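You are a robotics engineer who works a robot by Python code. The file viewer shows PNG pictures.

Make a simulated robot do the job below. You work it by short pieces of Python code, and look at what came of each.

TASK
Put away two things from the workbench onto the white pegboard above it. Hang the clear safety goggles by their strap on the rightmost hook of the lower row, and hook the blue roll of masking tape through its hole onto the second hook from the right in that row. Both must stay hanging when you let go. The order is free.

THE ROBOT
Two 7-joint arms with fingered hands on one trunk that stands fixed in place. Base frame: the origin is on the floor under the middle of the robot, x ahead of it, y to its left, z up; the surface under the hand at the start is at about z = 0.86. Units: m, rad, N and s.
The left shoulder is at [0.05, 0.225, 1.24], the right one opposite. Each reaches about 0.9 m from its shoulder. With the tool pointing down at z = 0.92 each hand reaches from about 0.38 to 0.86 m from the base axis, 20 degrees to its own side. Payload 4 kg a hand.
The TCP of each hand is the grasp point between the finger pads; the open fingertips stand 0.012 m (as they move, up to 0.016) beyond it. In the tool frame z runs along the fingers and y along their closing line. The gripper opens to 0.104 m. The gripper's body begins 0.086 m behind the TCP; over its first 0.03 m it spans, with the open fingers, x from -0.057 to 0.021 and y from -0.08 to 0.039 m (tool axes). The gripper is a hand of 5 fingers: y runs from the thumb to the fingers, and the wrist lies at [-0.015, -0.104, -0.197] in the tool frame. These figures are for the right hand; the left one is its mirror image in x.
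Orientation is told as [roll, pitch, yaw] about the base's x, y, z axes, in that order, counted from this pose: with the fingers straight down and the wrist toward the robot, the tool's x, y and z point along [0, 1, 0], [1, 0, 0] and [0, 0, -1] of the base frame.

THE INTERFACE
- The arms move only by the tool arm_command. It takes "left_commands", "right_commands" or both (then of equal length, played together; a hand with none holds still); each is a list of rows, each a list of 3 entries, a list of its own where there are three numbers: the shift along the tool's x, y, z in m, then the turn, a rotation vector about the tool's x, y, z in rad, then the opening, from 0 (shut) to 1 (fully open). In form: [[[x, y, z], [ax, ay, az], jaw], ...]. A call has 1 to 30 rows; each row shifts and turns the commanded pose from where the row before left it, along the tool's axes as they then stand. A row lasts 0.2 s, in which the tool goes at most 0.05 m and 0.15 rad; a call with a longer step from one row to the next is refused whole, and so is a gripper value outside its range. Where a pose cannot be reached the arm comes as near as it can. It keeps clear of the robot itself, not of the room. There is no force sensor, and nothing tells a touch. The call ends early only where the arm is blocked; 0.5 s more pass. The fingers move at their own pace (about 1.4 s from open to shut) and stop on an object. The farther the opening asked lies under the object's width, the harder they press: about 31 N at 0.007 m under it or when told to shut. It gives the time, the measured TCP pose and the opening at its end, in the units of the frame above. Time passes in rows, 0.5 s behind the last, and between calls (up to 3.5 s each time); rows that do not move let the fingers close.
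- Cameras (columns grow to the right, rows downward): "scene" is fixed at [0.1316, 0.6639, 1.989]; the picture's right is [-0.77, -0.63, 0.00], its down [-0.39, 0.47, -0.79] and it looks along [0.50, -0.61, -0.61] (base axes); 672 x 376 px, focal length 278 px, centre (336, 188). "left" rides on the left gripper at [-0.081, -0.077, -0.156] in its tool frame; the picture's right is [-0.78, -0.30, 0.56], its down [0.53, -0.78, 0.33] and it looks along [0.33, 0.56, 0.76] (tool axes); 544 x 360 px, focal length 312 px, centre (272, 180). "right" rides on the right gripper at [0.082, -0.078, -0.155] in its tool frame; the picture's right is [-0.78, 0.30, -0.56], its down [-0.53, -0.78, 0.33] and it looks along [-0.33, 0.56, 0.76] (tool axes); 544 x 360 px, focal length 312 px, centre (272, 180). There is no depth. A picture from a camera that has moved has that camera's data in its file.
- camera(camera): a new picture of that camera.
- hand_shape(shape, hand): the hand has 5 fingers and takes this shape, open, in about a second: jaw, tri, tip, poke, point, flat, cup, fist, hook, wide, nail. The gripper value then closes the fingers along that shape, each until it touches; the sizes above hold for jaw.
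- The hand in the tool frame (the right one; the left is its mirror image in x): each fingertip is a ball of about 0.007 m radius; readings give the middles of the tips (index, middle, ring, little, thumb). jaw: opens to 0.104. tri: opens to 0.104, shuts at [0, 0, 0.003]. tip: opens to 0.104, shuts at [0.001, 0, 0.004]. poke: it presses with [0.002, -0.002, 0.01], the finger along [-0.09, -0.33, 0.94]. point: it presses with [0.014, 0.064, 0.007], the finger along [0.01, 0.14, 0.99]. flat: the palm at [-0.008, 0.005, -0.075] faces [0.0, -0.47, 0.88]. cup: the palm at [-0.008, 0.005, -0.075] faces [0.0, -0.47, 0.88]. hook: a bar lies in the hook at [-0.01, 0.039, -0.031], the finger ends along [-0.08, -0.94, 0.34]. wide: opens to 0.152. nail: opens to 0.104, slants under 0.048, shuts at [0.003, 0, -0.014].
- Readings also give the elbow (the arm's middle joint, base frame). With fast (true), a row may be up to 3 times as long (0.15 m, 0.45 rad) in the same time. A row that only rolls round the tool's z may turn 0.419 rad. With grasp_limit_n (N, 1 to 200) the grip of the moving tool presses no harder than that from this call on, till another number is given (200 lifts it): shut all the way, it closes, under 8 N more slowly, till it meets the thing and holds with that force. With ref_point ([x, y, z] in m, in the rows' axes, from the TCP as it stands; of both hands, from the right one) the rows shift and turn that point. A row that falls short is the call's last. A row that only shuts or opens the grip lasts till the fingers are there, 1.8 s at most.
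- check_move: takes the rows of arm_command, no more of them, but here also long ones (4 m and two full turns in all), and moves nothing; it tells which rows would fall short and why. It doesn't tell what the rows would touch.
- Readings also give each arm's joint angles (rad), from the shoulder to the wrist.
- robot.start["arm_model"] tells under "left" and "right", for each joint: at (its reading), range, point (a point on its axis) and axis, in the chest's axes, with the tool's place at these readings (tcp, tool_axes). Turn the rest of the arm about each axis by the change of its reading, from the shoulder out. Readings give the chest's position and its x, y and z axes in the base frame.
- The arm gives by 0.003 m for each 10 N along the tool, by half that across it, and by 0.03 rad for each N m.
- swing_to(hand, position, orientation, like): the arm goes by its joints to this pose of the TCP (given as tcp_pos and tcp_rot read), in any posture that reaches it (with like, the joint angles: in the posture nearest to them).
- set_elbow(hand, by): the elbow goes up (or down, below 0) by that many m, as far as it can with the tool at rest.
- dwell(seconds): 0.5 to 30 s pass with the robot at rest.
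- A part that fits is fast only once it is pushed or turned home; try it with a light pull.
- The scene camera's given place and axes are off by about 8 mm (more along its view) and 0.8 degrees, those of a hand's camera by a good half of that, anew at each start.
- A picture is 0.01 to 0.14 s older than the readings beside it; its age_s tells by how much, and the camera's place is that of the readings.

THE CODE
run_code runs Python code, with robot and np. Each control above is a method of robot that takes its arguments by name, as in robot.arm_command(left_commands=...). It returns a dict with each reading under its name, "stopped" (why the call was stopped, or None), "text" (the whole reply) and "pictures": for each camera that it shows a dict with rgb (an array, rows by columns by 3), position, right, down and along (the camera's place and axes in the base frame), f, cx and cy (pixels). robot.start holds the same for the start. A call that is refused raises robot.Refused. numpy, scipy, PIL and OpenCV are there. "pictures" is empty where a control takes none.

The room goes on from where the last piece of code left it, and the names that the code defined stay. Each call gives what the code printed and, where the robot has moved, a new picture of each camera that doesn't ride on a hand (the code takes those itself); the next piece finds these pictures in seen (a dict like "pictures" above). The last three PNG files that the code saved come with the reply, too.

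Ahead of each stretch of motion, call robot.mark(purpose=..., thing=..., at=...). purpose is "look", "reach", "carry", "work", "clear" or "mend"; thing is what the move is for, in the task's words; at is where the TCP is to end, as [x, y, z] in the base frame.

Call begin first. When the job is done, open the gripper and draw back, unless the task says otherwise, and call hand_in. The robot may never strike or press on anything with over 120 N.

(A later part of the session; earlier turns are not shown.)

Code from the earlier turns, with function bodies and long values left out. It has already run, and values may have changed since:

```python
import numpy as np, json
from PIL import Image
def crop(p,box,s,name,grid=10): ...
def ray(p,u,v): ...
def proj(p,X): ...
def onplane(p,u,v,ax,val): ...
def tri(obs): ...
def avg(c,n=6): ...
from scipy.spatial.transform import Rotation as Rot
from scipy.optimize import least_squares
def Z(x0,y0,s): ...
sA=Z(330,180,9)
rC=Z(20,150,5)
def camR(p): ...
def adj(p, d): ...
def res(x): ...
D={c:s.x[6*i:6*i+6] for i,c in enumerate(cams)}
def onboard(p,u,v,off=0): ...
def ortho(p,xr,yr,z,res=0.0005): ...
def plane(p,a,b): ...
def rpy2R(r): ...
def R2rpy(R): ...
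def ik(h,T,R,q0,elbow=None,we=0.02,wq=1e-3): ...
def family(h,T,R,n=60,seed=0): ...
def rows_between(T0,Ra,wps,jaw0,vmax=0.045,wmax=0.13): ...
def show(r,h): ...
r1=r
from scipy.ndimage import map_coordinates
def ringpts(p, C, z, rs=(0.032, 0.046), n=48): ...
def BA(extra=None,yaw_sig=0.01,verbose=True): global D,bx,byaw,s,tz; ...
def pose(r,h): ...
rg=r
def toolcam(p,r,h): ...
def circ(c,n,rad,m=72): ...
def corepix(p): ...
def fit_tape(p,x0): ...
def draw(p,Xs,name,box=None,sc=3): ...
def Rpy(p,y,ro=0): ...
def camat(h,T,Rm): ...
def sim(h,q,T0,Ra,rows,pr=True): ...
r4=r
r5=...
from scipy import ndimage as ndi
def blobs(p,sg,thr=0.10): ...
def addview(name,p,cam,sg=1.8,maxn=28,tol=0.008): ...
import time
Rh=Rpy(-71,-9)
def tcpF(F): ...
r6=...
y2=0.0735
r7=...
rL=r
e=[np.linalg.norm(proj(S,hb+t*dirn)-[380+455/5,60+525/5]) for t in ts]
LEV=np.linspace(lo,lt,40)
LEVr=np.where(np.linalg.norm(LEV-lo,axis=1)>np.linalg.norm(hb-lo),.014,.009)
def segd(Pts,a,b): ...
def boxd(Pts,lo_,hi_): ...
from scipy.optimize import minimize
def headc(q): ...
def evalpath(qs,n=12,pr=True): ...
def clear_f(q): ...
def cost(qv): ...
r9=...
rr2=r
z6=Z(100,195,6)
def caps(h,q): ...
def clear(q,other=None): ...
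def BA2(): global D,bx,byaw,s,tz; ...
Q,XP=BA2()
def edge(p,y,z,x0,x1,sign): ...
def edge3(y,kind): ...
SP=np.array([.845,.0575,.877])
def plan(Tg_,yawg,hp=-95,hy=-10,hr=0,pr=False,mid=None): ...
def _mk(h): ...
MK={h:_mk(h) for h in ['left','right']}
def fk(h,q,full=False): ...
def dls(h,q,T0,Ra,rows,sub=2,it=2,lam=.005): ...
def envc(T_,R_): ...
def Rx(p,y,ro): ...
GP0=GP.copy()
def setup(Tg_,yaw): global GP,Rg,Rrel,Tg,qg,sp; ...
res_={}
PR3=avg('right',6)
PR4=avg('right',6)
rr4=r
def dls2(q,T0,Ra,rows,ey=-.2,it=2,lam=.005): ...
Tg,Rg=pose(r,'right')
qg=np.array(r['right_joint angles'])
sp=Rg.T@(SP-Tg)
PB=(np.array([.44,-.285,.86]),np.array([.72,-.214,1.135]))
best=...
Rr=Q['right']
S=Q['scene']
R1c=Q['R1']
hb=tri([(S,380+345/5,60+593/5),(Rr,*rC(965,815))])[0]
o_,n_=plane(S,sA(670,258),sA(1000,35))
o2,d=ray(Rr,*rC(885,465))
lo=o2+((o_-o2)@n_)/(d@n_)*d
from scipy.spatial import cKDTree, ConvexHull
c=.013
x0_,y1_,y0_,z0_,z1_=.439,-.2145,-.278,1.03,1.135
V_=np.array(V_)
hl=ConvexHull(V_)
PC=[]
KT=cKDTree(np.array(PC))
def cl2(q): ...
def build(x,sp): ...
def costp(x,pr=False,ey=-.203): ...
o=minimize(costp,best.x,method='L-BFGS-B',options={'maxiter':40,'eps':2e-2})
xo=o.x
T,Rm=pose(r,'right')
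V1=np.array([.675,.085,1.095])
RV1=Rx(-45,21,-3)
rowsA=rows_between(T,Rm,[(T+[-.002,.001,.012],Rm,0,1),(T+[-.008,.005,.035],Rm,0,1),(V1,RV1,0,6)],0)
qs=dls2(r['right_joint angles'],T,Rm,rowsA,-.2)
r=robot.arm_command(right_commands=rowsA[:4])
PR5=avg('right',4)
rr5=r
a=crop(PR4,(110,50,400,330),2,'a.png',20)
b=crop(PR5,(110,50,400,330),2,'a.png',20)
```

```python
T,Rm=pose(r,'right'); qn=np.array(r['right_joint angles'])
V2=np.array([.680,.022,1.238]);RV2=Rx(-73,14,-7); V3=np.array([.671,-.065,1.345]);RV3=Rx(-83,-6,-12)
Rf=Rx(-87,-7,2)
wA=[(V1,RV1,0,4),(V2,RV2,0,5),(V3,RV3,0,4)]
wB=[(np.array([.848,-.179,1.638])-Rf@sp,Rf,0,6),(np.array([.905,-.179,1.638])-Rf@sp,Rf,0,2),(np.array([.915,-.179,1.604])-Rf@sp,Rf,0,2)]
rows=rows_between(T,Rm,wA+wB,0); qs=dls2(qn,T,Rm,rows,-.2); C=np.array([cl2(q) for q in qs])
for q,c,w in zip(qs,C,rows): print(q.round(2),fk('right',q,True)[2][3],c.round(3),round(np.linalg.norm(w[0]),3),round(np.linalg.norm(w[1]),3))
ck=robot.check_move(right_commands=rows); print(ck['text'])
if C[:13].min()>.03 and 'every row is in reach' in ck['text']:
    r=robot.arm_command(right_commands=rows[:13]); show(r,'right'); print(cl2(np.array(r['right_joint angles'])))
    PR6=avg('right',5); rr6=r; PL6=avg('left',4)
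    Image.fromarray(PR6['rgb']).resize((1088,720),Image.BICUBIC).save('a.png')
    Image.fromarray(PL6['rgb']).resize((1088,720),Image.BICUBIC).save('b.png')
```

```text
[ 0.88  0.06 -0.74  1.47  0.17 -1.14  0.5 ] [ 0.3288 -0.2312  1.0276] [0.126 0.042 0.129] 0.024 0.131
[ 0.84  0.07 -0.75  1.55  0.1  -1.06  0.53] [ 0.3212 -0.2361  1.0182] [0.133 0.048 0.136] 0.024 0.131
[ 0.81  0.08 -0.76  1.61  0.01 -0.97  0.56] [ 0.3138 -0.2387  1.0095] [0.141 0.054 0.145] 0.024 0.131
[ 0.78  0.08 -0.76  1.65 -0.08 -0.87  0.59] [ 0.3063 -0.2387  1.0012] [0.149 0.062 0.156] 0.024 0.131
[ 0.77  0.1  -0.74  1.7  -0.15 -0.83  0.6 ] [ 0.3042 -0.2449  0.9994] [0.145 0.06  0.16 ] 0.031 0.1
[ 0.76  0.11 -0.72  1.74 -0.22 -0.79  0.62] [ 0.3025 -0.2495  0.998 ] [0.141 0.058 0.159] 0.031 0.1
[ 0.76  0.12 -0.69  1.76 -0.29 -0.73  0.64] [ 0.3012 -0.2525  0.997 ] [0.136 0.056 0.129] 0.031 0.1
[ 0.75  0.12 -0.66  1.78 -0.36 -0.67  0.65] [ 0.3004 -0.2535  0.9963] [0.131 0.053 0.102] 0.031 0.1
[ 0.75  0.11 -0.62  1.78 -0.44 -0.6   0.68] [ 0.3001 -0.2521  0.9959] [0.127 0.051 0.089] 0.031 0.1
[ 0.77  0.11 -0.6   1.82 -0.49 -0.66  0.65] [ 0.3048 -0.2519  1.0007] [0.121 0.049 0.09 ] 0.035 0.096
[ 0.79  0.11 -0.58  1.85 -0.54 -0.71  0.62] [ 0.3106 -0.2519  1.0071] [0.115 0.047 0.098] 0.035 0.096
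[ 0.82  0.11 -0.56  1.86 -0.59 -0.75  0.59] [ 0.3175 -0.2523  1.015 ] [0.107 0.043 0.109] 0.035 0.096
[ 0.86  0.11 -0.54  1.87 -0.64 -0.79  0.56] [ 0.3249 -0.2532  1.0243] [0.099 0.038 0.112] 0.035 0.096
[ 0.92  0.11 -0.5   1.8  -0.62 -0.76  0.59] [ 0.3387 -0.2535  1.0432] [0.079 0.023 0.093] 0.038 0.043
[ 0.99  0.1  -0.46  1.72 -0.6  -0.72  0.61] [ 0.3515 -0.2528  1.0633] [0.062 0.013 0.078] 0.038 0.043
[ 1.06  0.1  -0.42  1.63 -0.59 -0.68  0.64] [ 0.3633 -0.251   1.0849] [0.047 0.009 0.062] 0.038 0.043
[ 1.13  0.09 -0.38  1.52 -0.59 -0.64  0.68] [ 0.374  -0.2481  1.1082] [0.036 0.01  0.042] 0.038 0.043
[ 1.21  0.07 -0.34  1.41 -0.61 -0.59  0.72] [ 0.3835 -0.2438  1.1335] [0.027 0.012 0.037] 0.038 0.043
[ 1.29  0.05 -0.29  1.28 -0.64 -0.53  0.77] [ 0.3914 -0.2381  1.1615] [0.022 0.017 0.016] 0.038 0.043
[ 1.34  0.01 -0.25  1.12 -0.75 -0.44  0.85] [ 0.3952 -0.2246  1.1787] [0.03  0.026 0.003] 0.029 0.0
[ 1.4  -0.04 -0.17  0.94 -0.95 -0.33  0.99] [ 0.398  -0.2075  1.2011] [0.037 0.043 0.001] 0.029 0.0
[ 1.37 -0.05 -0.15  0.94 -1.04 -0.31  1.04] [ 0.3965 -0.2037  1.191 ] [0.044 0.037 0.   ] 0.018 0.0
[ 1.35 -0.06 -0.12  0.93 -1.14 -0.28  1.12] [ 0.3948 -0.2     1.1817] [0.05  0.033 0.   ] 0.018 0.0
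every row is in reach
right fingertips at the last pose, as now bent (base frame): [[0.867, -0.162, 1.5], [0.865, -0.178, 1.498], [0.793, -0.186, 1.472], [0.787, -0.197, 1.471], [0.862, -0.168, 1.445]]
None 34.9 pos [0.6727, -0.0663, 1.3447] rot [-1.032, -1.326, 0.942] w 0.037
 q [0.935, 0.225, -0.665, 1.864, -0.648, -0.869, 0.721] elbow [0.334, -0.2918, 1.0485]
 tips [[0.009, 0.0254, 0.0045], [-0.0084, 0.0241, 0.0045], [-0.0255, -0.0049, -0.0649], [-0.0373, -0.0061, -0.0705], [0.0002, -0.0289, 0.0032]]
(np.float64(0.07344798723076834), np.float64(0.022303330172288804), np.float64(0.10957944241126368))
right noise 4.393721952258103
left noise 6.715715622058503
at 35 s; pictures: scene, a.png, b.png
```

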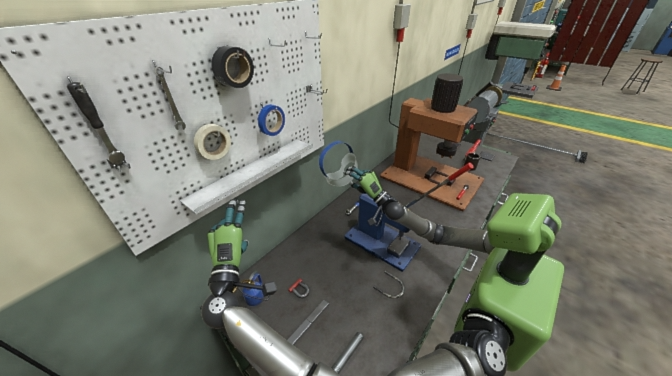

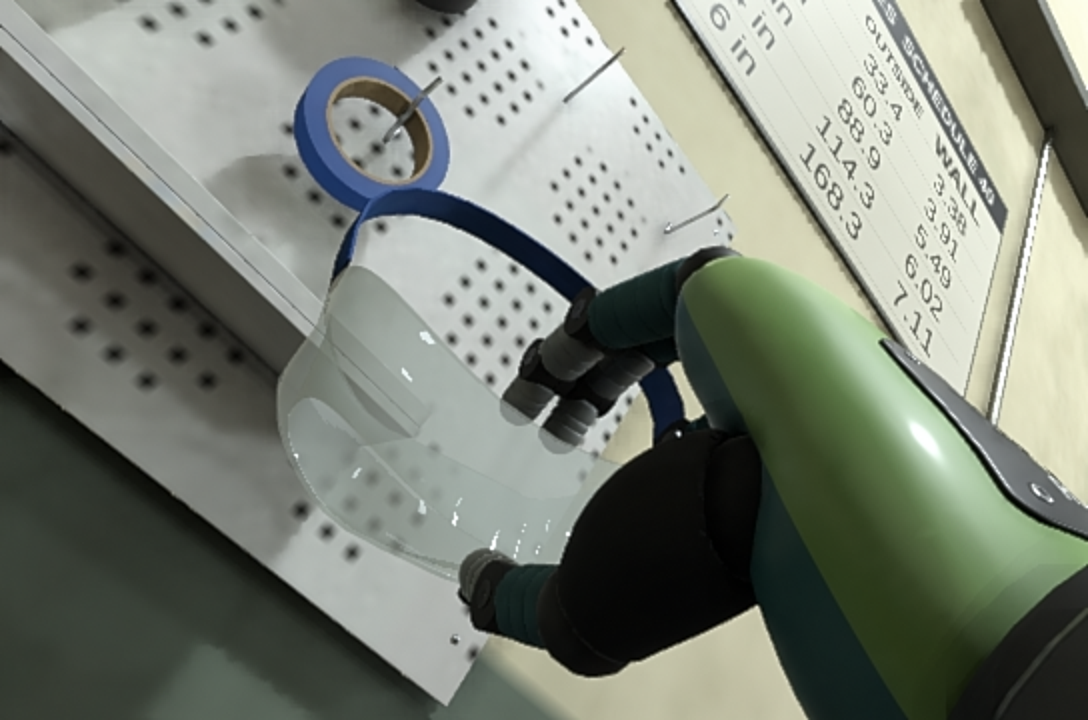

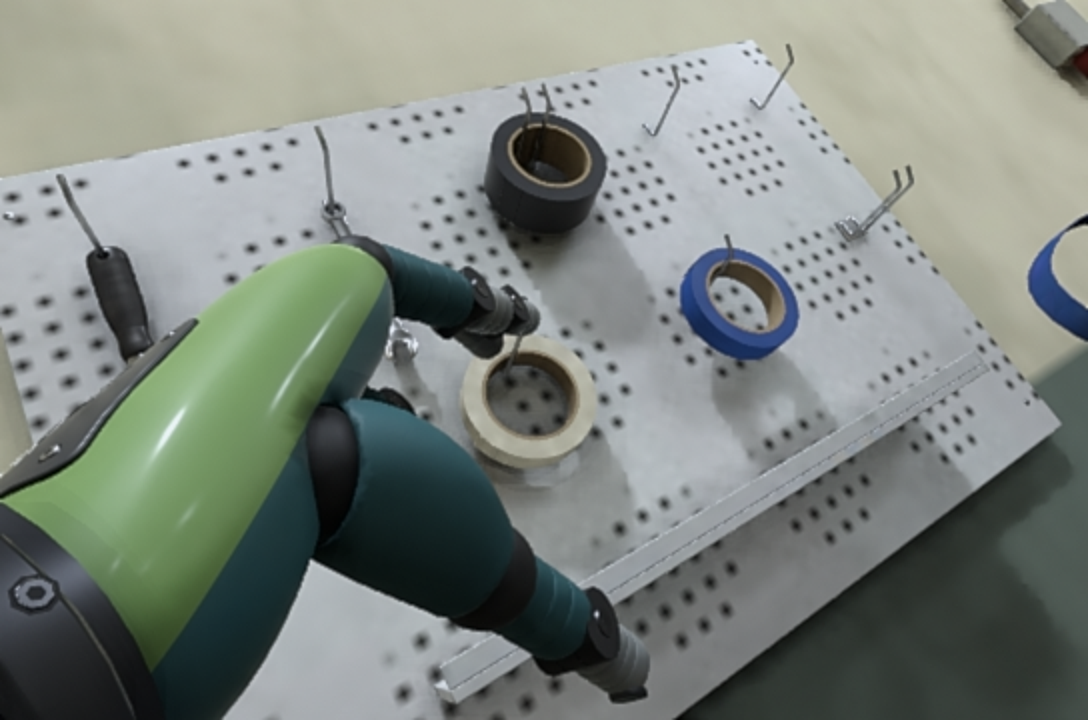

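```python
def dls3(h,q,T0,Ra,rows,w=np.ones(7),k=0.,q3s=-1.4,ey=-.2,sub=2,lam=.005):
    q=np.array(q,float);T_=np.array(T0,float);R_=Ra.copy();out=[];Wi=1/w;rg=MK[h][7]
    for d,rv,j in rows:
      dT=R_@np.array(d)/sub; dR=Rot.from_rotvec(np.array(rv)/sub).as_matrix()
      for s_ in range(sub):
        T_=T_+dT;R_=R_@dR
        for it in range(2):
            t,rr,Ps,As=fk(h,q,True); E=R_@rr.T
            e=np.r_[T_-t,.3*.5*np.array([E[2,1]-E[1,2],E[0,2]-E[2,0],E[1,0]-E[0,1]])]
            J=np.vstack([np.cross(As,t-Ps).T,.3*As.T]); JW=J*Wi; Jp=JW.T@np.linalg.inv(JW@J.T+lam**2*np.eye(6)); dq=Jp@e
            if it==0:
                g=np.zeros(7);g[2]=1; gn=Wi*g-Jp@(J@(Wi*g)); dq=dq+gn/(gn[2]+1e-3)*k/sub*(q3s-q[2])
                if h=='right' and ey is not None:
                    g=np.zeros(7); g[:3]=np.cross(As[:3],Ps[3]-Ps[:3])[:,1]; v=Ps[3,1]+g@dq-ey
                    if v>0: gn=Wi*g-Jp@(J@(Wi*g)); dq=dq-np.clip(gn*v/(g@gn+1e-5),-.2,.2)
            q=q+dq
      out.append(q)
    return out
def seg(h,ra,rb,mids=[]):
    qa_=np.array(ra[h+'_joint angles']); qb_=np.array(rb[h+'_joint angles']); Ta,Ra=fk(h,qa_); Tb,Rb=fk(h,qb_)
    return (h,qa_,Ta,Ra,rows_between(Ta,Ra,mids+[(Tb,Rb,0)],0),qb_)
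SEG=[seg('left',r1,rg),seg('left',rg,r4,[([.465,.192,.98],Rpy(-6,0),0)]),seg('left',r4,r5,[([.56,.17,1.2],Rpy(-35,-4),0)]),seg('left',r5,r6,[(tcpF([.815,.082,1.612]),Rh,0)]),seg('left',r6,r7,[(tcpF([.912,y2,1.632]),Rh,0)]),seg('left',r7,rL),seg('left',rL,r9,[([.76,.15,1.52],Rpy(-71,-15),0)]),
 seg('right',rr4,rr5,[(np.array(rr4['right_tcp_pos'])+[-.008,.005,.035],pose(rr4,'right')[1],0)]),seg('right',rr5,rr6,[(V1,RV1,0,4),(V2,RV2,0,5)])]
def errs(w,k,q3s): return np.array([dls3(h,qa_,Ta,Ra,rw,w,k,q3s,None)[-1][2]-qb_[2] for h,qa_,Ta,Ra,rw,qb_ in SEG])
print('plain',errs(np.ones(7),0,-1.4))
f=least_squares(lambda x:errs(np.ones(7),x[0],x[1]),[.01,-1.4],diff_step=1e-3); print('pull',f.x,f.fun)
f2=least_squares(lambda x:np.r_[errs(np.exp(x),0,0),.01*x],np.zeros(7)+1e-2,diff_step=None); print('weights',np.exp(f2.x),f2.fun[:9])
```

```text
plain [-0.0856 -0.0227 -0.009   0.0114 -0.0393  0.0125 -0.0206 -0.0076  0.1259]
pull [ 0.0108 -1.5682] [-0.0666  0.0127  0.0147  0.0189 -0.034   0.0144 -0.0081 -0.042   0.0073]
weights [1.3087 0.2455 1.9244 1.0202 0.9678 2.2281 0.8356] [-0.0895 -0.045  -0.0453  0.0295 -0.0197 -0.0155 -0.0015 -0.0163  0.0887]
at 35 s; pictures: none, as the robot has not moved
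```

```python
qn=np.array(r['right_joint angles']); T,Rm=fk('right',qn)
def swivel(q,ey):
    T_,R_=fk('right',q); q=np.array(q)
    for _ in range(12):
        t,rr,Ps,As=fk('right',q,True); E=R_@rr.T
        e=np.r_[T_-t,.3*.5*np.array([E[2,1]-E[1,2],E[0,2]-E[2,0],E[1,0]-E[0,1]])]
        J=np.vstack([np.cross(As,t-Ps).T,.3*As.T]); Jp=np.linalg.pinv(J); g=np.zeros(7); g[:3]=np.cross(As[:3],Ps[3]-Ps[:3])[:,1]; gn=g-Jp@(J@g)
        q=q+Jp@e-np.clip(gn*(Ps[3,1]-ey)/(g@gn+1e-6),-.15,.15)
    return q
for ey in (-.29,-.26,-.23,-.2,-.18): q=swivel(qn,ey); print(q.round(2),fk('right',q,True)[2][3],np.round(cl2(q),3))
dz=fk('right',swivel(qn,-.195),True)[2][3][2]-fk('right',qn,True)[2][3][2]; print(dz)
robot.mark(purpose="mend",thing="clear safety goggles",at=list(map(float,T)))
r=robot.set_elbow(hand='right',by=float(dz)); show(r,'right'); qn=np.array(r['right_joint angles']); print(np.round(cl2(qn),3))
T,Rm=pose(r,'right')
Rf=Rx(-87,-7,2)
for V4,RV4 in [([.70,-.11,1.47],Rx(-84,-9,-6)),([.70,-.12,1.52],Rx(-84,-9,-4)),([.73,-.12,1.45],Rx(-84,-9,-6))]:
    wB=[(np.array(V4),RV4,0,4),(np.array([.848,-.179,1.64])-Rf@sp,Rf,0,3),(np.array([.905,-.179,1.638])-Rf@sp,Rf,0,2),(np.array([.915,-.179,1.604])-Rf@sp,Rf,0,2)]
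    rows=rows_between(T,Rm,wB,0)
    print(V4)
    for q,q2 in zip(dls3('right',qn,T,Rm,rows),dls3('right',qn,T,Rm,rows,k=.012,q3s=-1.57)): print(fk('right',q,True)[2][3].round(3),np.round(cl2(q),3),'|',fk('right',q2,True)[2][3].round(3),np.round(cl2(q2),3)[:2])
```

```text
[ 0.93  0.22 -0.66  1.86 -0.65 -0.87  0.72] [ 0.3358 -0.29    1.0476] [0.074 0.023 0.11 ]
[ 0.87  0.13 -0.56  1.86 -0.64 -0.8   0.59] [ 0.3268 -0.26    1.0277] [0.094 0.034 0.11 ]
[ 0.82  0.04 -0.47  1.86 -0.63 -0.73  0.46] [ 0.3173 -0.23    1.0132] [0.111 0.05  0.11 ]
[ 0.77 -0.05 -0.39  1.86 -0.6  -0.67  0.33] [ 0.3075 -0.2     1.0034] [0.126 0.065 0.11 ]
[ 0.75 -0.11 -0.34  1.86 -0.57 -0.63  0.24] [ 0.3008 -0.18    0.9992] [0.135 0.074 0.11 ]
-0.046255244645564186
None 36.0 pos [0.6728, -0.0662, 1.3447] rot [-1.033, -1.326, 0.941] w 0.0368
 q [0.794, -0.007, -0.431, 1.864, -0.613, -0.7, 0.393] elbow [0.3112, -0.2122, 1.0089]
 tips [[0.009, 0.0254, 0.0045], [-0.0085, 0.0241, 0.004], [-0.0254, -0.0052, -0.0659], [-0.0373, -0.0055, -0.0711], [0.0007, -0.0293, 0.0032]]
[0.12  0.058 0.11 ]
[0.7, -0.11, 1.47]
[ 0.33  -0.213  1.029] [0.107 0.048 0.103] | [ 0.331 -0.218  1.03 ] [0.104 0.045]
[ 0.345 -0.211  1.051] [0.095 0.04  0.101] | [ 0.347 -0.221  1.054] [0.089 0.034]
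[ 0.359 -0.209  1.074] [0.085 0.033 0.098] | [ 0.362 -0.224  1.079] [0.074 0.026]
[ 0.371 -0.207  1.099] [0.076 0.026 0.093] | [ 0.374 -0.226  1.106] [0.061 0.02 ]
[ 0.377 -0.209  1.115] [0.063 0.019 0.069] | [ 0.38  -0.232  1.122] [0.046 0.014]
[ 0.384 -0.209  1.134] [0.053 0.014 0.047] | [ 0.386 -0.234  1.14 ] [0.034 0.011]
[ 0.39  -0.206  1.156] [0.048 0.019 0.016] | [ 0.392 -0.232  1.162] [0.026 0.017]
[ 0.394 -0.199  1.175] [0.052 0.03  0.003] | [ 0.395 -0.222  1.179] [0.031 0.026]
[ 0.397 -0.199  1.2  ] [0.045 0.045 0.001] | [ 0.398 -0.208  1.201] [0.036 0.043]
[ 0.396 -0.2    1.191] [0.047 0.038 0.   ] | [ 0.397 -0.207  1.192] [0.04  0.037]
[ 0.395 -0.2    1.182] [0.05  0.033 0.   ] | [ 0.395 -0.206  1.182] [0.044 0.032]
[0.7, -0.12, 1.52]
[ 0.336 -0.213  1.037] [0.102 0.046 0.105] | [ 0.337 -0.218  1.039] [0.099 0.043]
[ 0.356 -0.21   1.069] [0.087 0.035 0.103] | [ 0.358 -0.221  1.072] [0.081 0.03 ]
[ 0.372 -0.208  1.103] [0.074 0.025 0.101] | [ 0.375 -0.222  1.108] [0.063 0.019]
[ 0.385 -0.205  1.14 ] [0.064 0.016 0.108] | [ 0.388 -0.223  1.146] [0.048 0.012]
[ 0.386 -0.208  1.142] [0.056 0.015 0.078] | [ 0.388 -0.23   1.148] [0.038 0.012]
[ 0.388 -0.209  1.147] [0.051 0.015 0.048] | [ 0.39  -0.234  1.153] [0.03  0.013]
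[ 0.39  -0.206  1.156] [0.049 0.019 0.016] | [ 0.392 -0.232  1.162] [0.027 0.017]
[ 0.394 -0.199  1.175] [0.052 0.03  0.003] | [ 0.395 -0.222  1.179] [0.032 0.026]
[ 0.397 -0.199  1.2  ] [0.045 0.045 0.001] | [ 0.398 -0.208  1.201] [0.036 0.043]
[ 0.396 -0.2    1.191] [0.047 0.038 0.   ] | [ 0.397 -0.207  1.191] [0.041 0.037]
[ 0.395 -0.2    1.182] [0.05  0.033 0.   ] | [ 0.395 -0.206  1.182] [0.045 0.032]
[0.73, -0.12, 1.45]
[ 0.329 -0.214  1.028] [0.105 0.046 0.095] | [ 0.33  -0.219  1.029] [0.102 0.043]
[ 0.343 -0.214  1.048] [0.092 0.035 0.086] | [ 0.346 -0.224  1.051] [0.085 0.03 ]
[ 0.356 -0.213  1.07 ] [0.08  0.027 0.072] | [ 0.359 -0.227  1.075] [0.07 0.02]
[ 0.368 -0.212  1.093] [0.07  0.022 0.061] | [ 0.371 -0.23   1.099] [0.056 0.015]
[ 0.376 -0.212  1.112] [0.06  0.019 0.045] | [ 0.379 -0.233  1.118] [0.043 0.014]
[ 0.384 -0.21   1.133] [0.052 0.014 0.037] | [ 0.386 -0.234  1.139] [0.033 0.011]
[ 0.39  -0.207  1.156] [0.048 0.018 0.016] | [ 0.392 -0.233  1.162] [0.026 0.017]
[ 0.394 -0.199  1.175] [0.052 0.03  0.003] | [ 0.395 -0.223  1.179] [0.031 0.026]
[ 0.397 -0.199  1.2  ] [0.045 0.045 0.001] | [ 0.398 -0.209  1.201] [0.036 0.042]
[ 0.396 -0.2    1.191] [0.047 0.038 0.   ] | [ 0.397 -0.208  1.192] [0.04  0.036]
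[ 0.395 -0.2    1.182] [0.05  0.033 0.   ] | [ 0.395 -0.207  1.183] [0.044 0.032]
at 36 s; pictures: scene
```

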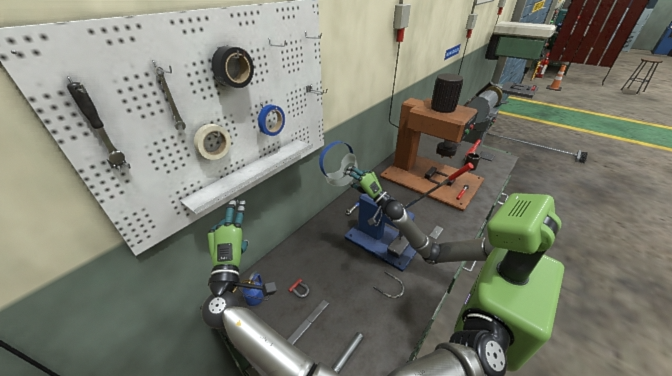

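```python
E_=np.array(rr4['right_elbow']); print(proj(Q['scene'],E_),(290+810/6,180+373/6),'r',61/6/278.4*((E_-Q['scene']['position'])@Q['scene']['along']))
V4=np.array([.705,-.112,1.48]);RV4=Rx(-84,-9,-5)
rows=rows_between(T,Rm,[(V4,RV4,0,4)],0)
for q in dls3('right',qn,T,Rm,rows): print(q.round(2),fk('right',q,True)[2][3].round(3),np.round(cl2(q),3))
robot.mark(purpose="carry",thing="clear safety goggles",at=[.858,-.169,1.474])
r=robot.arm_command(right_commands=rows[:2]); show(r,'right'); qn=np.array(r['right_joint angles']); print(np.round(cl2(qn),3))
```

```text
[425.6497 242.7649] (425.0, 242.16666666666666) r 0.04401214716880608
[ 0.88 -0.01 -0.4   1.83 -0.58 -0.73  0.38] [ 0.331 -0.212  1.031] [0.106 0.048 0.102]
[ 0.96 -0.02 -0.37  1.78 -0.55 -0.76  0.38] [ 0.347 -0.209  1.055] [0.094 0.039 0.099]
[ 1.04 -0.03 -0.34  1.72 -0.53 -0.78  0.38] [ 0.362 -0.207  1.081] [0.084 0.033 0.095]
[ 1.13 -0.04 -0.31  1.66 -0.52 -0.79  0.38] [ 0.374 -0.204  1.108] [0.075 0.024 0.09 ]
None 36.9 pos [0.6894, -0.0894, 1.4113] rot [-0.917, -1.377, 0.8] w 0.0365
 q [1.019, 0.108, -0.494, 1.785, -0.546, -0.836, 0.543] elbow [0.3587, -0.2549, 1.0719]
 tips [[0.009, 0.0254, 0.0045], [-0.0085, 0.0241, 0.004], [-0.0254, -0.0052, -0.0659], [-0.0373, -0.0055, -0.0711], [0.0007, -0.0293, 0.0032]]
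[0.065 0.02  0.099]
at 37 s; pictures: scene
```

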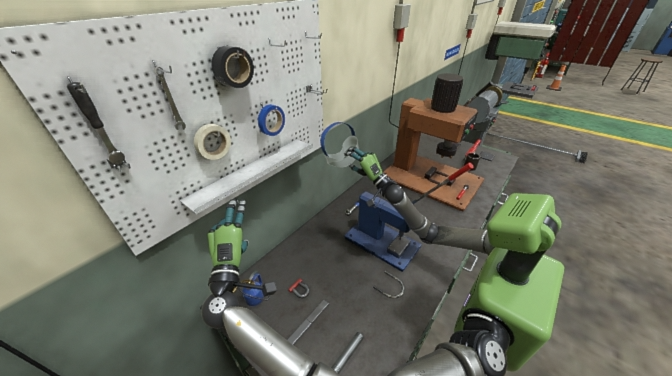

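```python
rr7=r
def swv(q,h='right'):
    T_,R_,Ps,As=fk(h,np.array(q),True); Sx,E,W=Ps[1],Ps[3],Ps[5]; u=(W-Sx)/np.linalg.norm(W-Sx); v=E-Sx-((E-Sx)@u)*u
    dn=np.array([0,0,-1.]);dn=dn-(dn@u)*u;dn/=np.linalg.norm(dn); out=np.cross(dn,u)*(1 if h=='right' else -1)
    return np.degrees(np.arctan2(v@out,v@dn)),np.linalg.norm(v),W,E
ST={'A swing':rr2['right_joint angles'],'E1':[0.988,-0.168,-0.375,1.175,0.141,-1.508,0.178],'B':rr4['right_joint angles'],'L':rr5['right_joint angles'],'C':rr6['right_joint angles'],'E2':[0.794,-0.007,-0.431,1.864,-0.613,-0.7,0.393],'D':rr7['right_joint angles']}
def manip(q,h='right'):
    t,rr,Ps,As=fk(h,np.array(q),True); J=np.vstack([np.cross(As,t-Ps).T,.3*As.T]); sv=np.linalg.svd(J)[1]; return sv[-1],sv.prod()
for k,q in ST.items(): a,rad,W,E=swv(q); print(k,round(a,1),round(rad,3),W.round(3),E.round(3),q,np.round(manip(q),4))
for sg in SEG[-2:]:
    h,qa_,Ta,Ra,rw,qb_=sg; print([round(swv(q)[0],1) for q in dls3(h,qa_,Ta,Ra,rw,ey=None)],round(swv(qb_)[0],1))
for nm,qa_,qb_ in [('E1',ST['E1'],ST['B']),('E2',ST['E2'],ST['D'])]:
    Ta,Ra=fk('right',np.array(qa_));Tb,Rb=fk('right',np.array(qb_)); print(nm,[round(swv(q)[0],1) for q in dls3('right',qa_,Ta,Ra,rows_between(Ta,Ra,[(Tb,Rb,0)],0),ey=None)],round(swv(qb_)[0],1))
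for sg in SEG[:7]:
    h,qa_,Ta,Ra,rw,qb_=sg; print(round(swv(qa_,h)[0],1),round(swv(dls3(h,qa_,Ta,Ra,rw,ey=None)[-1],h)[0],1),round(swv(qb_,h)[0],1),len(rw))
```

```text
A swing 27.6 0.172 [ 0.604 -0.028  1.227] [ 0.362 -0.199  1.081] [1.052, -0.044, -0.588, 1.175, 0.342, -1.471, 0.323] [0.1218 0.0022]
E1 12.7 0.172 [ 0.604 -0.028  1.228] [ 0.347 -0.159  1.066] [0.988, -0.168, -0.375, 1.175, 0.141, -1.508, 0.178] [0.1231 0.0022]
B 33.5 0.145 [ 0.62  -0.019  1.126] [ 0.351 -0.201  1.062] [0.995, -0.03, -0.723, 0.998, 0.358, -1.213, 0.375] [0.1038 0.0018]
L 33.2 0.199 [ 0.556 -0.014  1.172] [ 0.337 -0.223  1.039] [0.918, 0.033, -0.728, 1.367, 0.241, -1.208, 0.473] [0.1407 0.002 ]
C 37.0 0.261 [ 0.462 -0.081  1.27 ] [ 0.336 -0.291  1.048] [0.935, 0.225, -0.665, 1.864, -0.648, -0.869, 0.721] [0.1072 0.0015]
E2 17.1 0.261 [ 0.462 -0.08   1.27 ] [ 0.312 -0.214  1.008] [0.794, -0.007, -0.431, 1.864, -0.613, -0.7, 0.393] [0.0977 0.0013]
D 27.6 0.252 [ 0.479 -0.094  1.335] [ 0.356 -0.253  1.072] [1.019, 0.108, -0.494, 1.785, -0.546, -0.836, 0.543] [0.1093 0.0015]
[np.float64(33.5), np.float64(33.6), np.float64(33.7), np.float64(33.8)] 33.2
[np.float64(33.3), np.float64(33.2), np.float64(32.9), np.float64(32.1), np.float64(31.7), np.float64(31.0), np.float64(30.2), np.float64(29.0), np.float64(27.4), np.float64(27.0), np.float64(26.8), np.float64(26.7), np.float64(26.7)] 37.0
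E1 [np.float64(12.6), np.float64(12.6), np.float64(12.5)] 33.5
E2 [np.float64(17.4), np.float64(17.3)] 27.6
107.8 112.3 108.7 3
108.7 103.0 102.2 6
102.2 98.4 98.0 9
98.0 101.3 101.9 6
101.9 102.7 100.4 3
100.4 97.9 98.6 2
98.6 90.3 89.5 9
at 37 s; pictures: none, as the robot has not moved
```

```python
R3=adj(PR3,D['right'])
ax=np.array([np.cos(np.radians(15.5)),np.sin(np.radians(15.5)),0]); lat=np.array([-ax[1],ax[0],0]); O=np.array([.7172,.0211,0])
def sedge(p,l,z,which):
    a=np.arange(.085,.175,.0002); X=O+a[:,None]*ax+l*lat+[0,0,z]; uv=proj(p,X); im=p['rgb'].astype(float); bl=(im[...,2]-im[...,0])/(im.sum(2)+20)
    v=ndi.gaussian_filter1d(map_coordinates(bl,[uv[:,1]-.5,uv[:,0]-.5],order=1),2); m=np.nonzero(v>.45*v.max())[0]
    return a[m[-1]] if which=='top' else a[m[0]]
for l in (.06,.04,.02,0.005):
    o=[]
    for which,vs in (('top',[Q['L4'],Q['R1'],Q['R2'],R3]),('bot',[Q['L4'],Q['R2'],R3])):
        b=min(((np.std(e:=[sedge(c,l,z,which) for c in vs]),np.mean(e),z) for z in np.arange(.862,.90,.001))); o.append(np.round(b,4))
    print(l,o)
for l in (-.005,-.02,-.04,-.06): print(l,sedge(Q['R2'],l,.887,'top'),sedge(Q['R1'],l,.887,'top'))
PR7=avg('right',3)
a=crop(PR3,(130,70,400,330),2,'a.png',20); b=crop(PR7,(130,70,400,330),2,'a.png',20)
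Image.fromarray(np.hstack([np.array(a),np.array(b)])).save('a.png')
```

```text
0.06 [array([0.0003, 0.1198, 0.886 ]), array([0.0002, 0.118 , 0.865 ])]
0.04 [array([0.0003, 0.1309, 0.882 ]), array([0.0007, 0.1291, 0.862 ])]
0.02 [array([0.0004, 0.1361, 0.88  ]), array([0.0009, 0.1328, 0.862 ])]
0.005 [array([0.0005, 0.1375, 0.879 ]), array([0.0009, 0.1338, 0.862 ])]
-0.005 0.13100000000000134 0.13320000000000137
-0.02 0.1304000000000013 0.13200000000000134
-0.04 0.12640000000000118 0.12800000000000122
-0.06 0.119800000000001 0.11940000000000099
right noise 10.253824679996981
at 37 s; pictures: a.png
```

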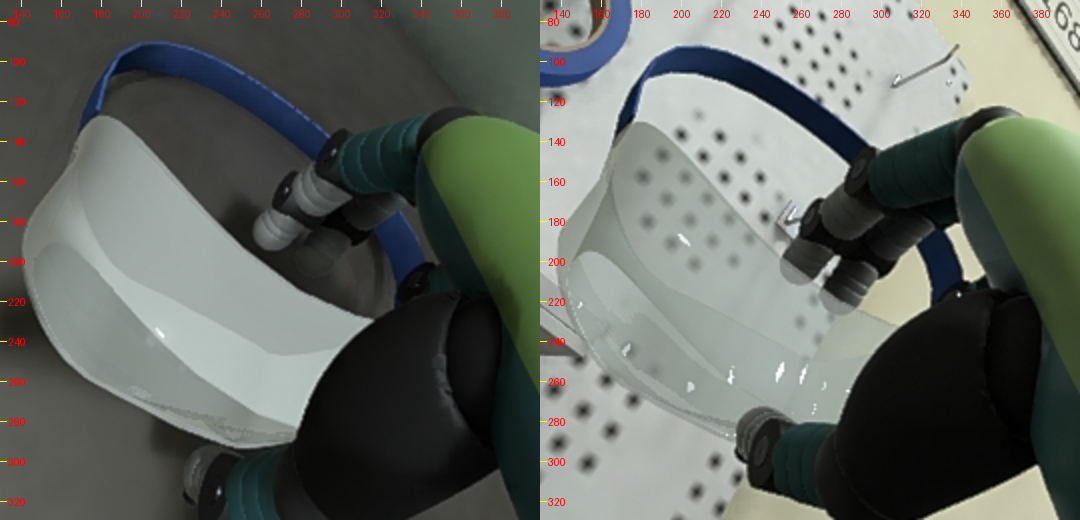

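```python
sp=np.array([0,.133,.0575])
ls=np.array([0,.02,.04,.06,.072,.078,.076]); ys=np.array([.133,.1318,.1265,.1155,.10,.08,.05]); zs=np.array([.0575,.057,.0545,.051,.047,.042,.036])
tt=np.linspace(0,6,37); cv=np.stack([np.interp(tt,range(7),a) for a in (ls,ys,zs)],1); cv=np.vstack([cv[::-1]*[-1,1,1],cv[1:]])
STRAP=np.vstack([cv+[0,0,dz] for dz in np.linspace(-.009,.009,7)])
lb=np.linspace(-.078,.078,13); yf=-.021+6.5*lb**2; yr=.019+5.5*lb**2
BODY=np.vstack([np.stack([lb,yy,np.full(13,z)],1) for yy in (yf,yr,(yf+yr)/2) for z in (-.006,.03,.066)])
HAND=np.array([[x,y,z] for x in(-.02,.02) for y,z in((.035,.008),(.05,-.01),(.056,-.035),(.05,-.075),(-.04,.008))])
ka,kb,kab,kbb=[XP[k] for k in ['k1a','k1b','k1ab','k1bb']]
HOOK=np.vstack([np.linspace(ka,kab,8),np.linspace(kb,kbb,8),np.linspace(kab,[.971,kab[1],1.598],24),np.linspace(kbb,[.971,kbb[1],1.598],24)])
def envc2(T_,R_):
    Hk=(HOOK-T_)@R_; cs=np.sqrt(((Hk[:,None]-STRAP[None])**2).sum(2).min())-.003
    G=T_+np.vstack([BODY,HAND,STRAP[::12]])@R_.T
    ce=min(boxd(G,np.array([.865,-.085,1.385]),np.array([1,.46,1.42])).min(),boxd(G,np.array([.89,.015,1.5]),np.array([1,.13,1.63])).min(),(.975-G[:,0]).min(),boxd(G[:len(BODY)+10],np.array([.879,-.193,1.595]),np.array([1,-.166,1.623])).min(),boxd(G,np.array([.885,-.19,1.79]),np.array([1,.01,1.83])).min())
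    return cs,ce
def armc(q):
    T_,Rt_,Ps,_=fk('right',q,True)
    c1=min((segd(LEV,Ps[1],Ps[3])-LEVr).min()-.045,(segd(LEV,Ps[3],Ps[5])-LEVr).min()-.036)
    d=KT.query(np.linspace(Ps[3],Ps[3]+.6*(Ps[5]-Ps[3]),14))[0]
    return (c1,min(d.min()-.036,d[0]-.045))+envc2(T_,Rt_)
def swfast(Ps):
    Sx,E,W=Ps[1],Ps[3],Ps[5]; u=(W-Sx)/np.linalg.norm(W-Sx); v=E-Sx-((E-Sx)@u)*u
    dn=np.array([0,0,-1.])+u[2]*u; out=np.array([dn[1]*u[2]-dn[2]*u[1],dn[2]*u[0]-dn[0]*u[2],dn[0]*u[1]-dn[1]*u[0]])
    return np.arctan2(v@out,v@dn),u,v
def dls4(q,T0,Ra,rows,floor=37.,step=None,lam=.004):
    q=np.array(q,float);T_=np.array(T0,float);R_=Ra.copy();out=[]
    for d,rv,j in rows:
        T_=T_+R_@np.array(d);R_=R_@Rot.from_rotvec(rv).as_matrix()
        for it in range(4):
            t,rr,Ps,As=fk('right',q,True); E=R_@rr.T
            e=np.r_[T_-t,.15*(E[2,1]-E[1,2]),.15*(E[0,2]-E[2,0]),.15*(E[1,0]-E[0,1])]
            J=np.vstack([np.cross(As,t-Ps).T,.3*As.T]); dq=J.T@np.linalg.solve(J@J.T+lam**2*np.eye(6),e)
            if it==2:
                a,u,v=swfast(Ps); need=np.clip(np.radians(floor)-a,0,.09) if step is None else (.09 if a<np.radians(step) else 0)
                if need>0:
                    n=np.linalg.svd(J)[2][-1]; a2=swfast(fk('right',q+1e-3*n,True)[2])[0]; dq=dq+n*need*1e-3/(a2-a)
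            q=q+dq
        out.append(q)
    return out
T,Rm=pose(r,'right'); qn=np.array(r['right_joint angles'])
def SPose(X,ang): R_=Rx(*ang); return np.array(X)-R_@sp,R_
def build(x):
    v=x[:12].reshape(2,6); w=[(a[:3]/300,Rx(*a[3:]),0,n_) for a,n_ in zip(v,(3,3))]
    yo=-.1795+x[21]/300
    return w+[SPose([.852,yo,1.637+x[22]/300],x[12:15])+(0,3),SPose([.898,yo,1.637],x[15:18])+(0,2),SPose([.910,yo,1.6045],x[18:21])+(0,2)]
def costp(x,pr=False,**kw):
    rows=rows_between(T,Rm,build(x),0); qs=np.array(dls4(qn,T,Rm,rows,**kw)); C=np.array([armc(q) for q in qs])
    D_=np.array([w[0] for w in rows]);W=np.array([w[1] for w in rows]); dq=np.diff(np.vstack([qn,qs]),axis=0)
    c_=(D_**2).sum()*25+(W**2).sum()*2+(dq**2).sum()*.3
    c_+=3000*((np.maximum(np.array([.028,.016])-C[:,:2],0)**2).sum()+(np.maximum(.009-C[:-2,2],0)**2).sum()+(np.maximum(.018-C[:,3],0)**2).sum()+.02*(np.maximum(.36-qs[:,3],0)**2).sum())
    c_+=1e5*np.sum((fk('right',qs[-1])[0]-build(x)[-1][0])**2)
    c_+=((x[18]+97)/10)**2*.2+(x[19]/10)**2*.2+(x[20]/6)**2*.2+(x[21]/3)**2*.1
    if pr:
        for q,cc,w in zip(qs,C,rows): F=fk('right',q,True); print(F[0].round(3),q.round(2),'E',F[2][3].round(3),'W',F[2][5].round(2),round(swv(q)[0]),np.round(cc,3),round(np.linalg.norm(w[0]),3),round(np.linalg.norm(w[1]),2))
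    return c_
x0=np.r_[.73*300,-.07*300,1.49*300,-92,-18,0, .80*300,-.10*300,1.53*300,-102,-22,4, -105,-20,5, -98,-17,5, -96,-15,5, 0,0]
t0=time.time(); print(costp(x0,True),time.time()-t0)
o=minimize(costp,x0,method='L-BFGS-B',options={'maxiter':45,'eps':2e-2}); xo=o.x; print(o.fun,time.time()-t0,xo[:12].reshape(2,6)/[300,300,300,1,1,1],xo[12:]); costp(xo,True)
```

```text
[ 0.703 -0.083  1.438] [ 1.1   0.07 -0.54  1.67 -0.72 -0.85  0.7 ] E [ 0.369 -0.24   1.095] W [ 0.5  -0.07  1.35] 30 [0.065 0.018 0.132 0.085] 0.03 0.1
[ 0.716 -0.076  1.464] [ 1.18  0.04 -0.58  1.54 -0.87 -0.88  0.86] E [ 0.38  -0.228  1.123] W [ 0.52 -0.05  1.36] 33 [0.062 0.014 0.12  0.081] 0.03 0.1
[ 0.73 -0.07  1.49] [ 1.28  0.01 -0.65  1.39 -1.   -0.93  1.02] E [ 0.39  -0.217  1.156] W [ 0.54 -0.02  1.38] 37 [0.048 0.015 0.113 0.08 ] 0.03 0.1
[ 0.753 -0.08   1.503] [ 1.33  0.01 -0.65  1.25 -1.13 -0.88  1.19] E [ 0.394 -0.215  1.173] W [ 0.57 -0.03  1.38] 37 [0.041 0.024 0.097 0.066] 0.029 0.07
[ 0.777 -0.09   1.517] [ 1.4  -0.   -0.67  1.08 -1.26 -0.85  1.38] E [ 0.397 -0.212  1.195] W [ 0.61 -0.04  1.38] 39 [0.035 0.038 0.085 0.061] 0.029 0.07
[ 0.8  -0.1   1.53] [ 1.48 -0.02 -0.7   0.87 -1.4  -0.86  1.61] E [ 0.4   -0.204  1.224] W [ 0.64 -0.04  1.39] 41 [0.035 0.061 0.077 0.048] 0.029 0.07
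[ 0.812 -0.12   1.518] [ 1.47  0.02 -0.73  0.84 -1.45 -0.85  1.72] E [ 0.4   -0.217  1.221] W [ 0.65 -0.07  1.37] 43 [0.023 0.056 0.059 0.047] 0.027 0.02
[ 0.824 -0.141  1.506] [ 1.47  0.05 -0.75  0.8  -1.49 -0.84  1.84] E [ 0.4   -0.229  1.22 ] W [ 0.67 -0.09  1.36] 44 [0.013 0.054 0.041 0.052] 0.027 0.02
[ 0.836 -0.161  1.494] [ 1.48  0.08 -0.79  0.74 -1.55 -0.85  1.97] E [ 0.4   -0.238  1.221] W [ 0.68 -0.11  1.34] 46 [0.004 0.056 0.022 0.057] 0.027 0.02
[ 0.85  -0.159  1.496] [ 1.51  0.05 -0.77  0.67 -1.51 -0.79  1.97] E [ 0.401 -0.228  1.234] W [ 0.68 -0.11  1.35] 45 [0.009 0.066 0.015 0.044] 0.015 0.07
[ 0.865 -0.157  1.498] [ 1.55  0.02 -0.75  0.59 -1.47 -0.73  1.97] E [ 0.4   -0.218  1.249] W [ 0.69 -0.11  1.37] 44 [0.017 0.081 0.011 0.029] 0.015 0.07
[ 0.868 -0.157  1.482] [ 1.53  0.03 -0.75  0.62 -1.46 -0.72  1.97] E [ 0.401 -0.222  1.239] W [ 0.69 -0.11  1.35] 44 [0.014 0.071 0.004 0.026] 0.016 0.02
[ 0.871 -0.157  1.467] [ 1.5   0.04 -0.75  0.64 -1.45 -0.72  1.97] E [ 0.4   -0.226  1.229] W [ 0.69 -0.11  1.34] 43 [ 0.012  0.062 -0.002  0.023] 0.016 0.02
6.288183815057091 0.09710884094238281
0.9420211068459856 99.89062523841858 [[  0.7459  -0.0666   1.4788 -92.8093 -16.8949   0.5464]
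 [  0.7861  -0.1033   1.5056 -97.7497 -19.6779   4.8002]] [-101.3893  -22.1211    9.962  -101.2318  -16.322     5.4842 -102.4104
  -11.0697    3.934     1.6901    3.001 ]
[ 0.708 -0.082  1.434] [ 1.09  0.07 -0.53  1.65 -0.74 -0.82  0.72] E [ 0.368 -0.238  1.093] W [ 0.5  -0.07  1.34] 29 [0.067 0.017 0.13  0.08 ] 0.03 0.1
[ 0.727 -0.074  1.456] [ 1.17  0.03 -0.57  1.5  -0.92 -0.83  0.91] E [ 0.379 -0.224  1.118] W [ 0.53 -0.05  1.35] 31 [0.067 0.015 0.114 0.069] 0.03 0.1
[ 0.746 -0.067  1.479] [ 1.27 -0.01 -0.63  1.33 -1.08 -0.88  1.12] E [ 0.389 -0.211  1.151] W [ 0.56 -0.02  1.36] 35 [0.055 0.015 0.102 0.065] 0.03 0.1
[ 0.759 -0.079  1.488] [ 1.31  0.01 -0.65  1.25 -1.13 -0.87  1.22] E [ 0.392 -0.217  1.164] W [ 0.58 -0.03  1.37] 37 [0.044 0.019 0.088 0.061] 0.02 0.04
[ 0.773 -0.091  1.497] [ 1.34  0.01 -0.65  1.17 -1.2  -0.86  1.33] E [ 0.395 -0.217  1.176] W [ 0.59 -0.04  1.37] 37 [0.038 0.026 0.075 0.063] 0.02 0.04
[ 0.786 -0.103  1.506] [ 1.38  0.01 -0.66  1.07 -1.27 -0.85  1.45] E [ 0.397 -0.217  1.19 ] W [ 0.61 -0.05  1.37] 38 [0.032 0.034 0.065 0.07 ] 0.02 0.04
[ 0.802 -0.116  1.506] [ 1.42  0.01 -0.67  0.96 -1.34 -0.86  1.58] E [ 0.398 -0.216  1.202] W [ 0.63 -0.06  1.37] 39 [0.029 0.042 0.052 0.064] 0.02 0.04
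[ 0.817 -0.128  1.507] [ 1.46  0.   -0.69  0.84 -1.41 -0.87  1.73] E [ 0.4   -0.213  1.217] W [ 0.65 -0.06  1.37] 40 [0.028 0.053 0.04  0.058] 0.02 0.04
[ 0.832 -0.141  1.507] [ 1.51 -0.02 -0.72  0.68 -1.48 -0.89  1.89] E [ 0.4   -0.205  1.235] W [ 0.67 -0.07  1.36] 42 [0.031 0.07  0.032 0.053] 0.02 0.04
[ 0.852 -0.147  1.502] [ 1.55 -0.01 -0.77  0.57 -1.52 -0.84  2.02] E [ 0.4   -0.207  1.248] W [ 0.69 -0.09  1.36] 45 [0.028 0.081 0.018 0.042] 0.022 0.06
[ 0.872 -0.153  1.496] [ 1.61 -0.03 -0.84  0.39 -1.59 -0.79  2.22] E [ 0.398 -0.199  1.269] W [ 0.7  -0.11  1.35] 49 [0.034 0.102 0.008 0.024] 0.022 0.06
[ 0.878 -0.156  1.479] [ 1.6  -0.01 -0.88  0.38 -1.63 -0.78  2.32] E [ 0.399 -0.206  1.261] W [ 0.71 -0.12  1.34] 51 [0.028 0.093 0.003 0.021] 0.018 0.05
[ 0.885 -0.16   1.463] [ 1.59  0.   -0.93  0.34 -1.68 -0.78  2.45] E [ 0.4   -0.209  1.257] W [ 0.72 -0.13  1.32] 54 [ 0.025  0.089 -0.002  0.017] 0.018 0.05
at 37 s; pictures: none, as the robot has not moved
```

```python
WP=build(xo)
def go(wps,jaw=0,minlev=.018,minpress=.01):
    global r
    T,Rm=pose(r,'right'); qn=np.array(r['right_joint angles']); rows=rows_between(T,Rm,wps,jaw)
    ok=True
    for kw in ({'step':32.},{'step':34.5},{'floor':37.}):
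        qs=dls4(qn,T,Rm,rows,**kw); C=np.array([armc(q) for q in qs]); print(kw,'pred min',C.min(0).round(3),'end',qs[-1].round(2),round(swv(qs[-1])[0],1)); ok&=C[:,0].min()>minlev and C[:,1].min()>minpress
    if not ok: print('NOT RUN'); return False
    r=robot.arm_command(right_commands=rows); show(r,'right'); q=np.array(r['right_joint angles']); print('swivel',round(swv(q)[0],1),np.round(armc(q),3)); return r['stopped'] is None
robot.mark(purpose="carry",thing="clear safety goggles",at=list(map(float,WP[-1][0])))
ok=go([WP[0]])
PR8=avg('right',4); rr8=r; PL8=avg('left',4)
Image.fromarray(PR8['rgb']).resize((1088,720),Image.BICUBIC).save('a.png')
```

```text
{'step': 32.0} pred min [0.055 0.015 0.102 0.065] end [ 1.27 -0.01 -0.63  1.33 -1.08 -0.88  1.12] 35.3
{'step': 34.5} pred min [0.055 0.015 0.102 0.065] end [ 1.27 -0.01 -0.63  1.33 -1.08 -0.88  1.12] 35.3
{'floor': 37.0} pred min [0.055 0.015 0.102 0.065] end [ 1.27 -0.01 -0.63  1.33 -1.08 -0.88  1.12] 35.3
None 38.0 pos [0.7463, -0.0669, 1.4815] rot [2.879, -1.517, 3.106] w 0.0369
 q [1.302, 0.028, -0.693, 1.319, -1.042, -0.92, 1.15] elbow [0.3913, -0.2223, 1.1623]
 tips [[0.009, 0.0254, 0.0045], [-0.0085, 0.0241, 0.004], [-0.0254, -0.0052, -0.0659], [-0.0373, -0.0055, -0.0711], [0.0001, -0.0287, 0.0031]]
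swivel 39.6 [0.041 0.017 0.101 0.065]
right noise 4.167020810145326
left noise 1.471998968734264
at 38 s; pictures: scene, a.png
```

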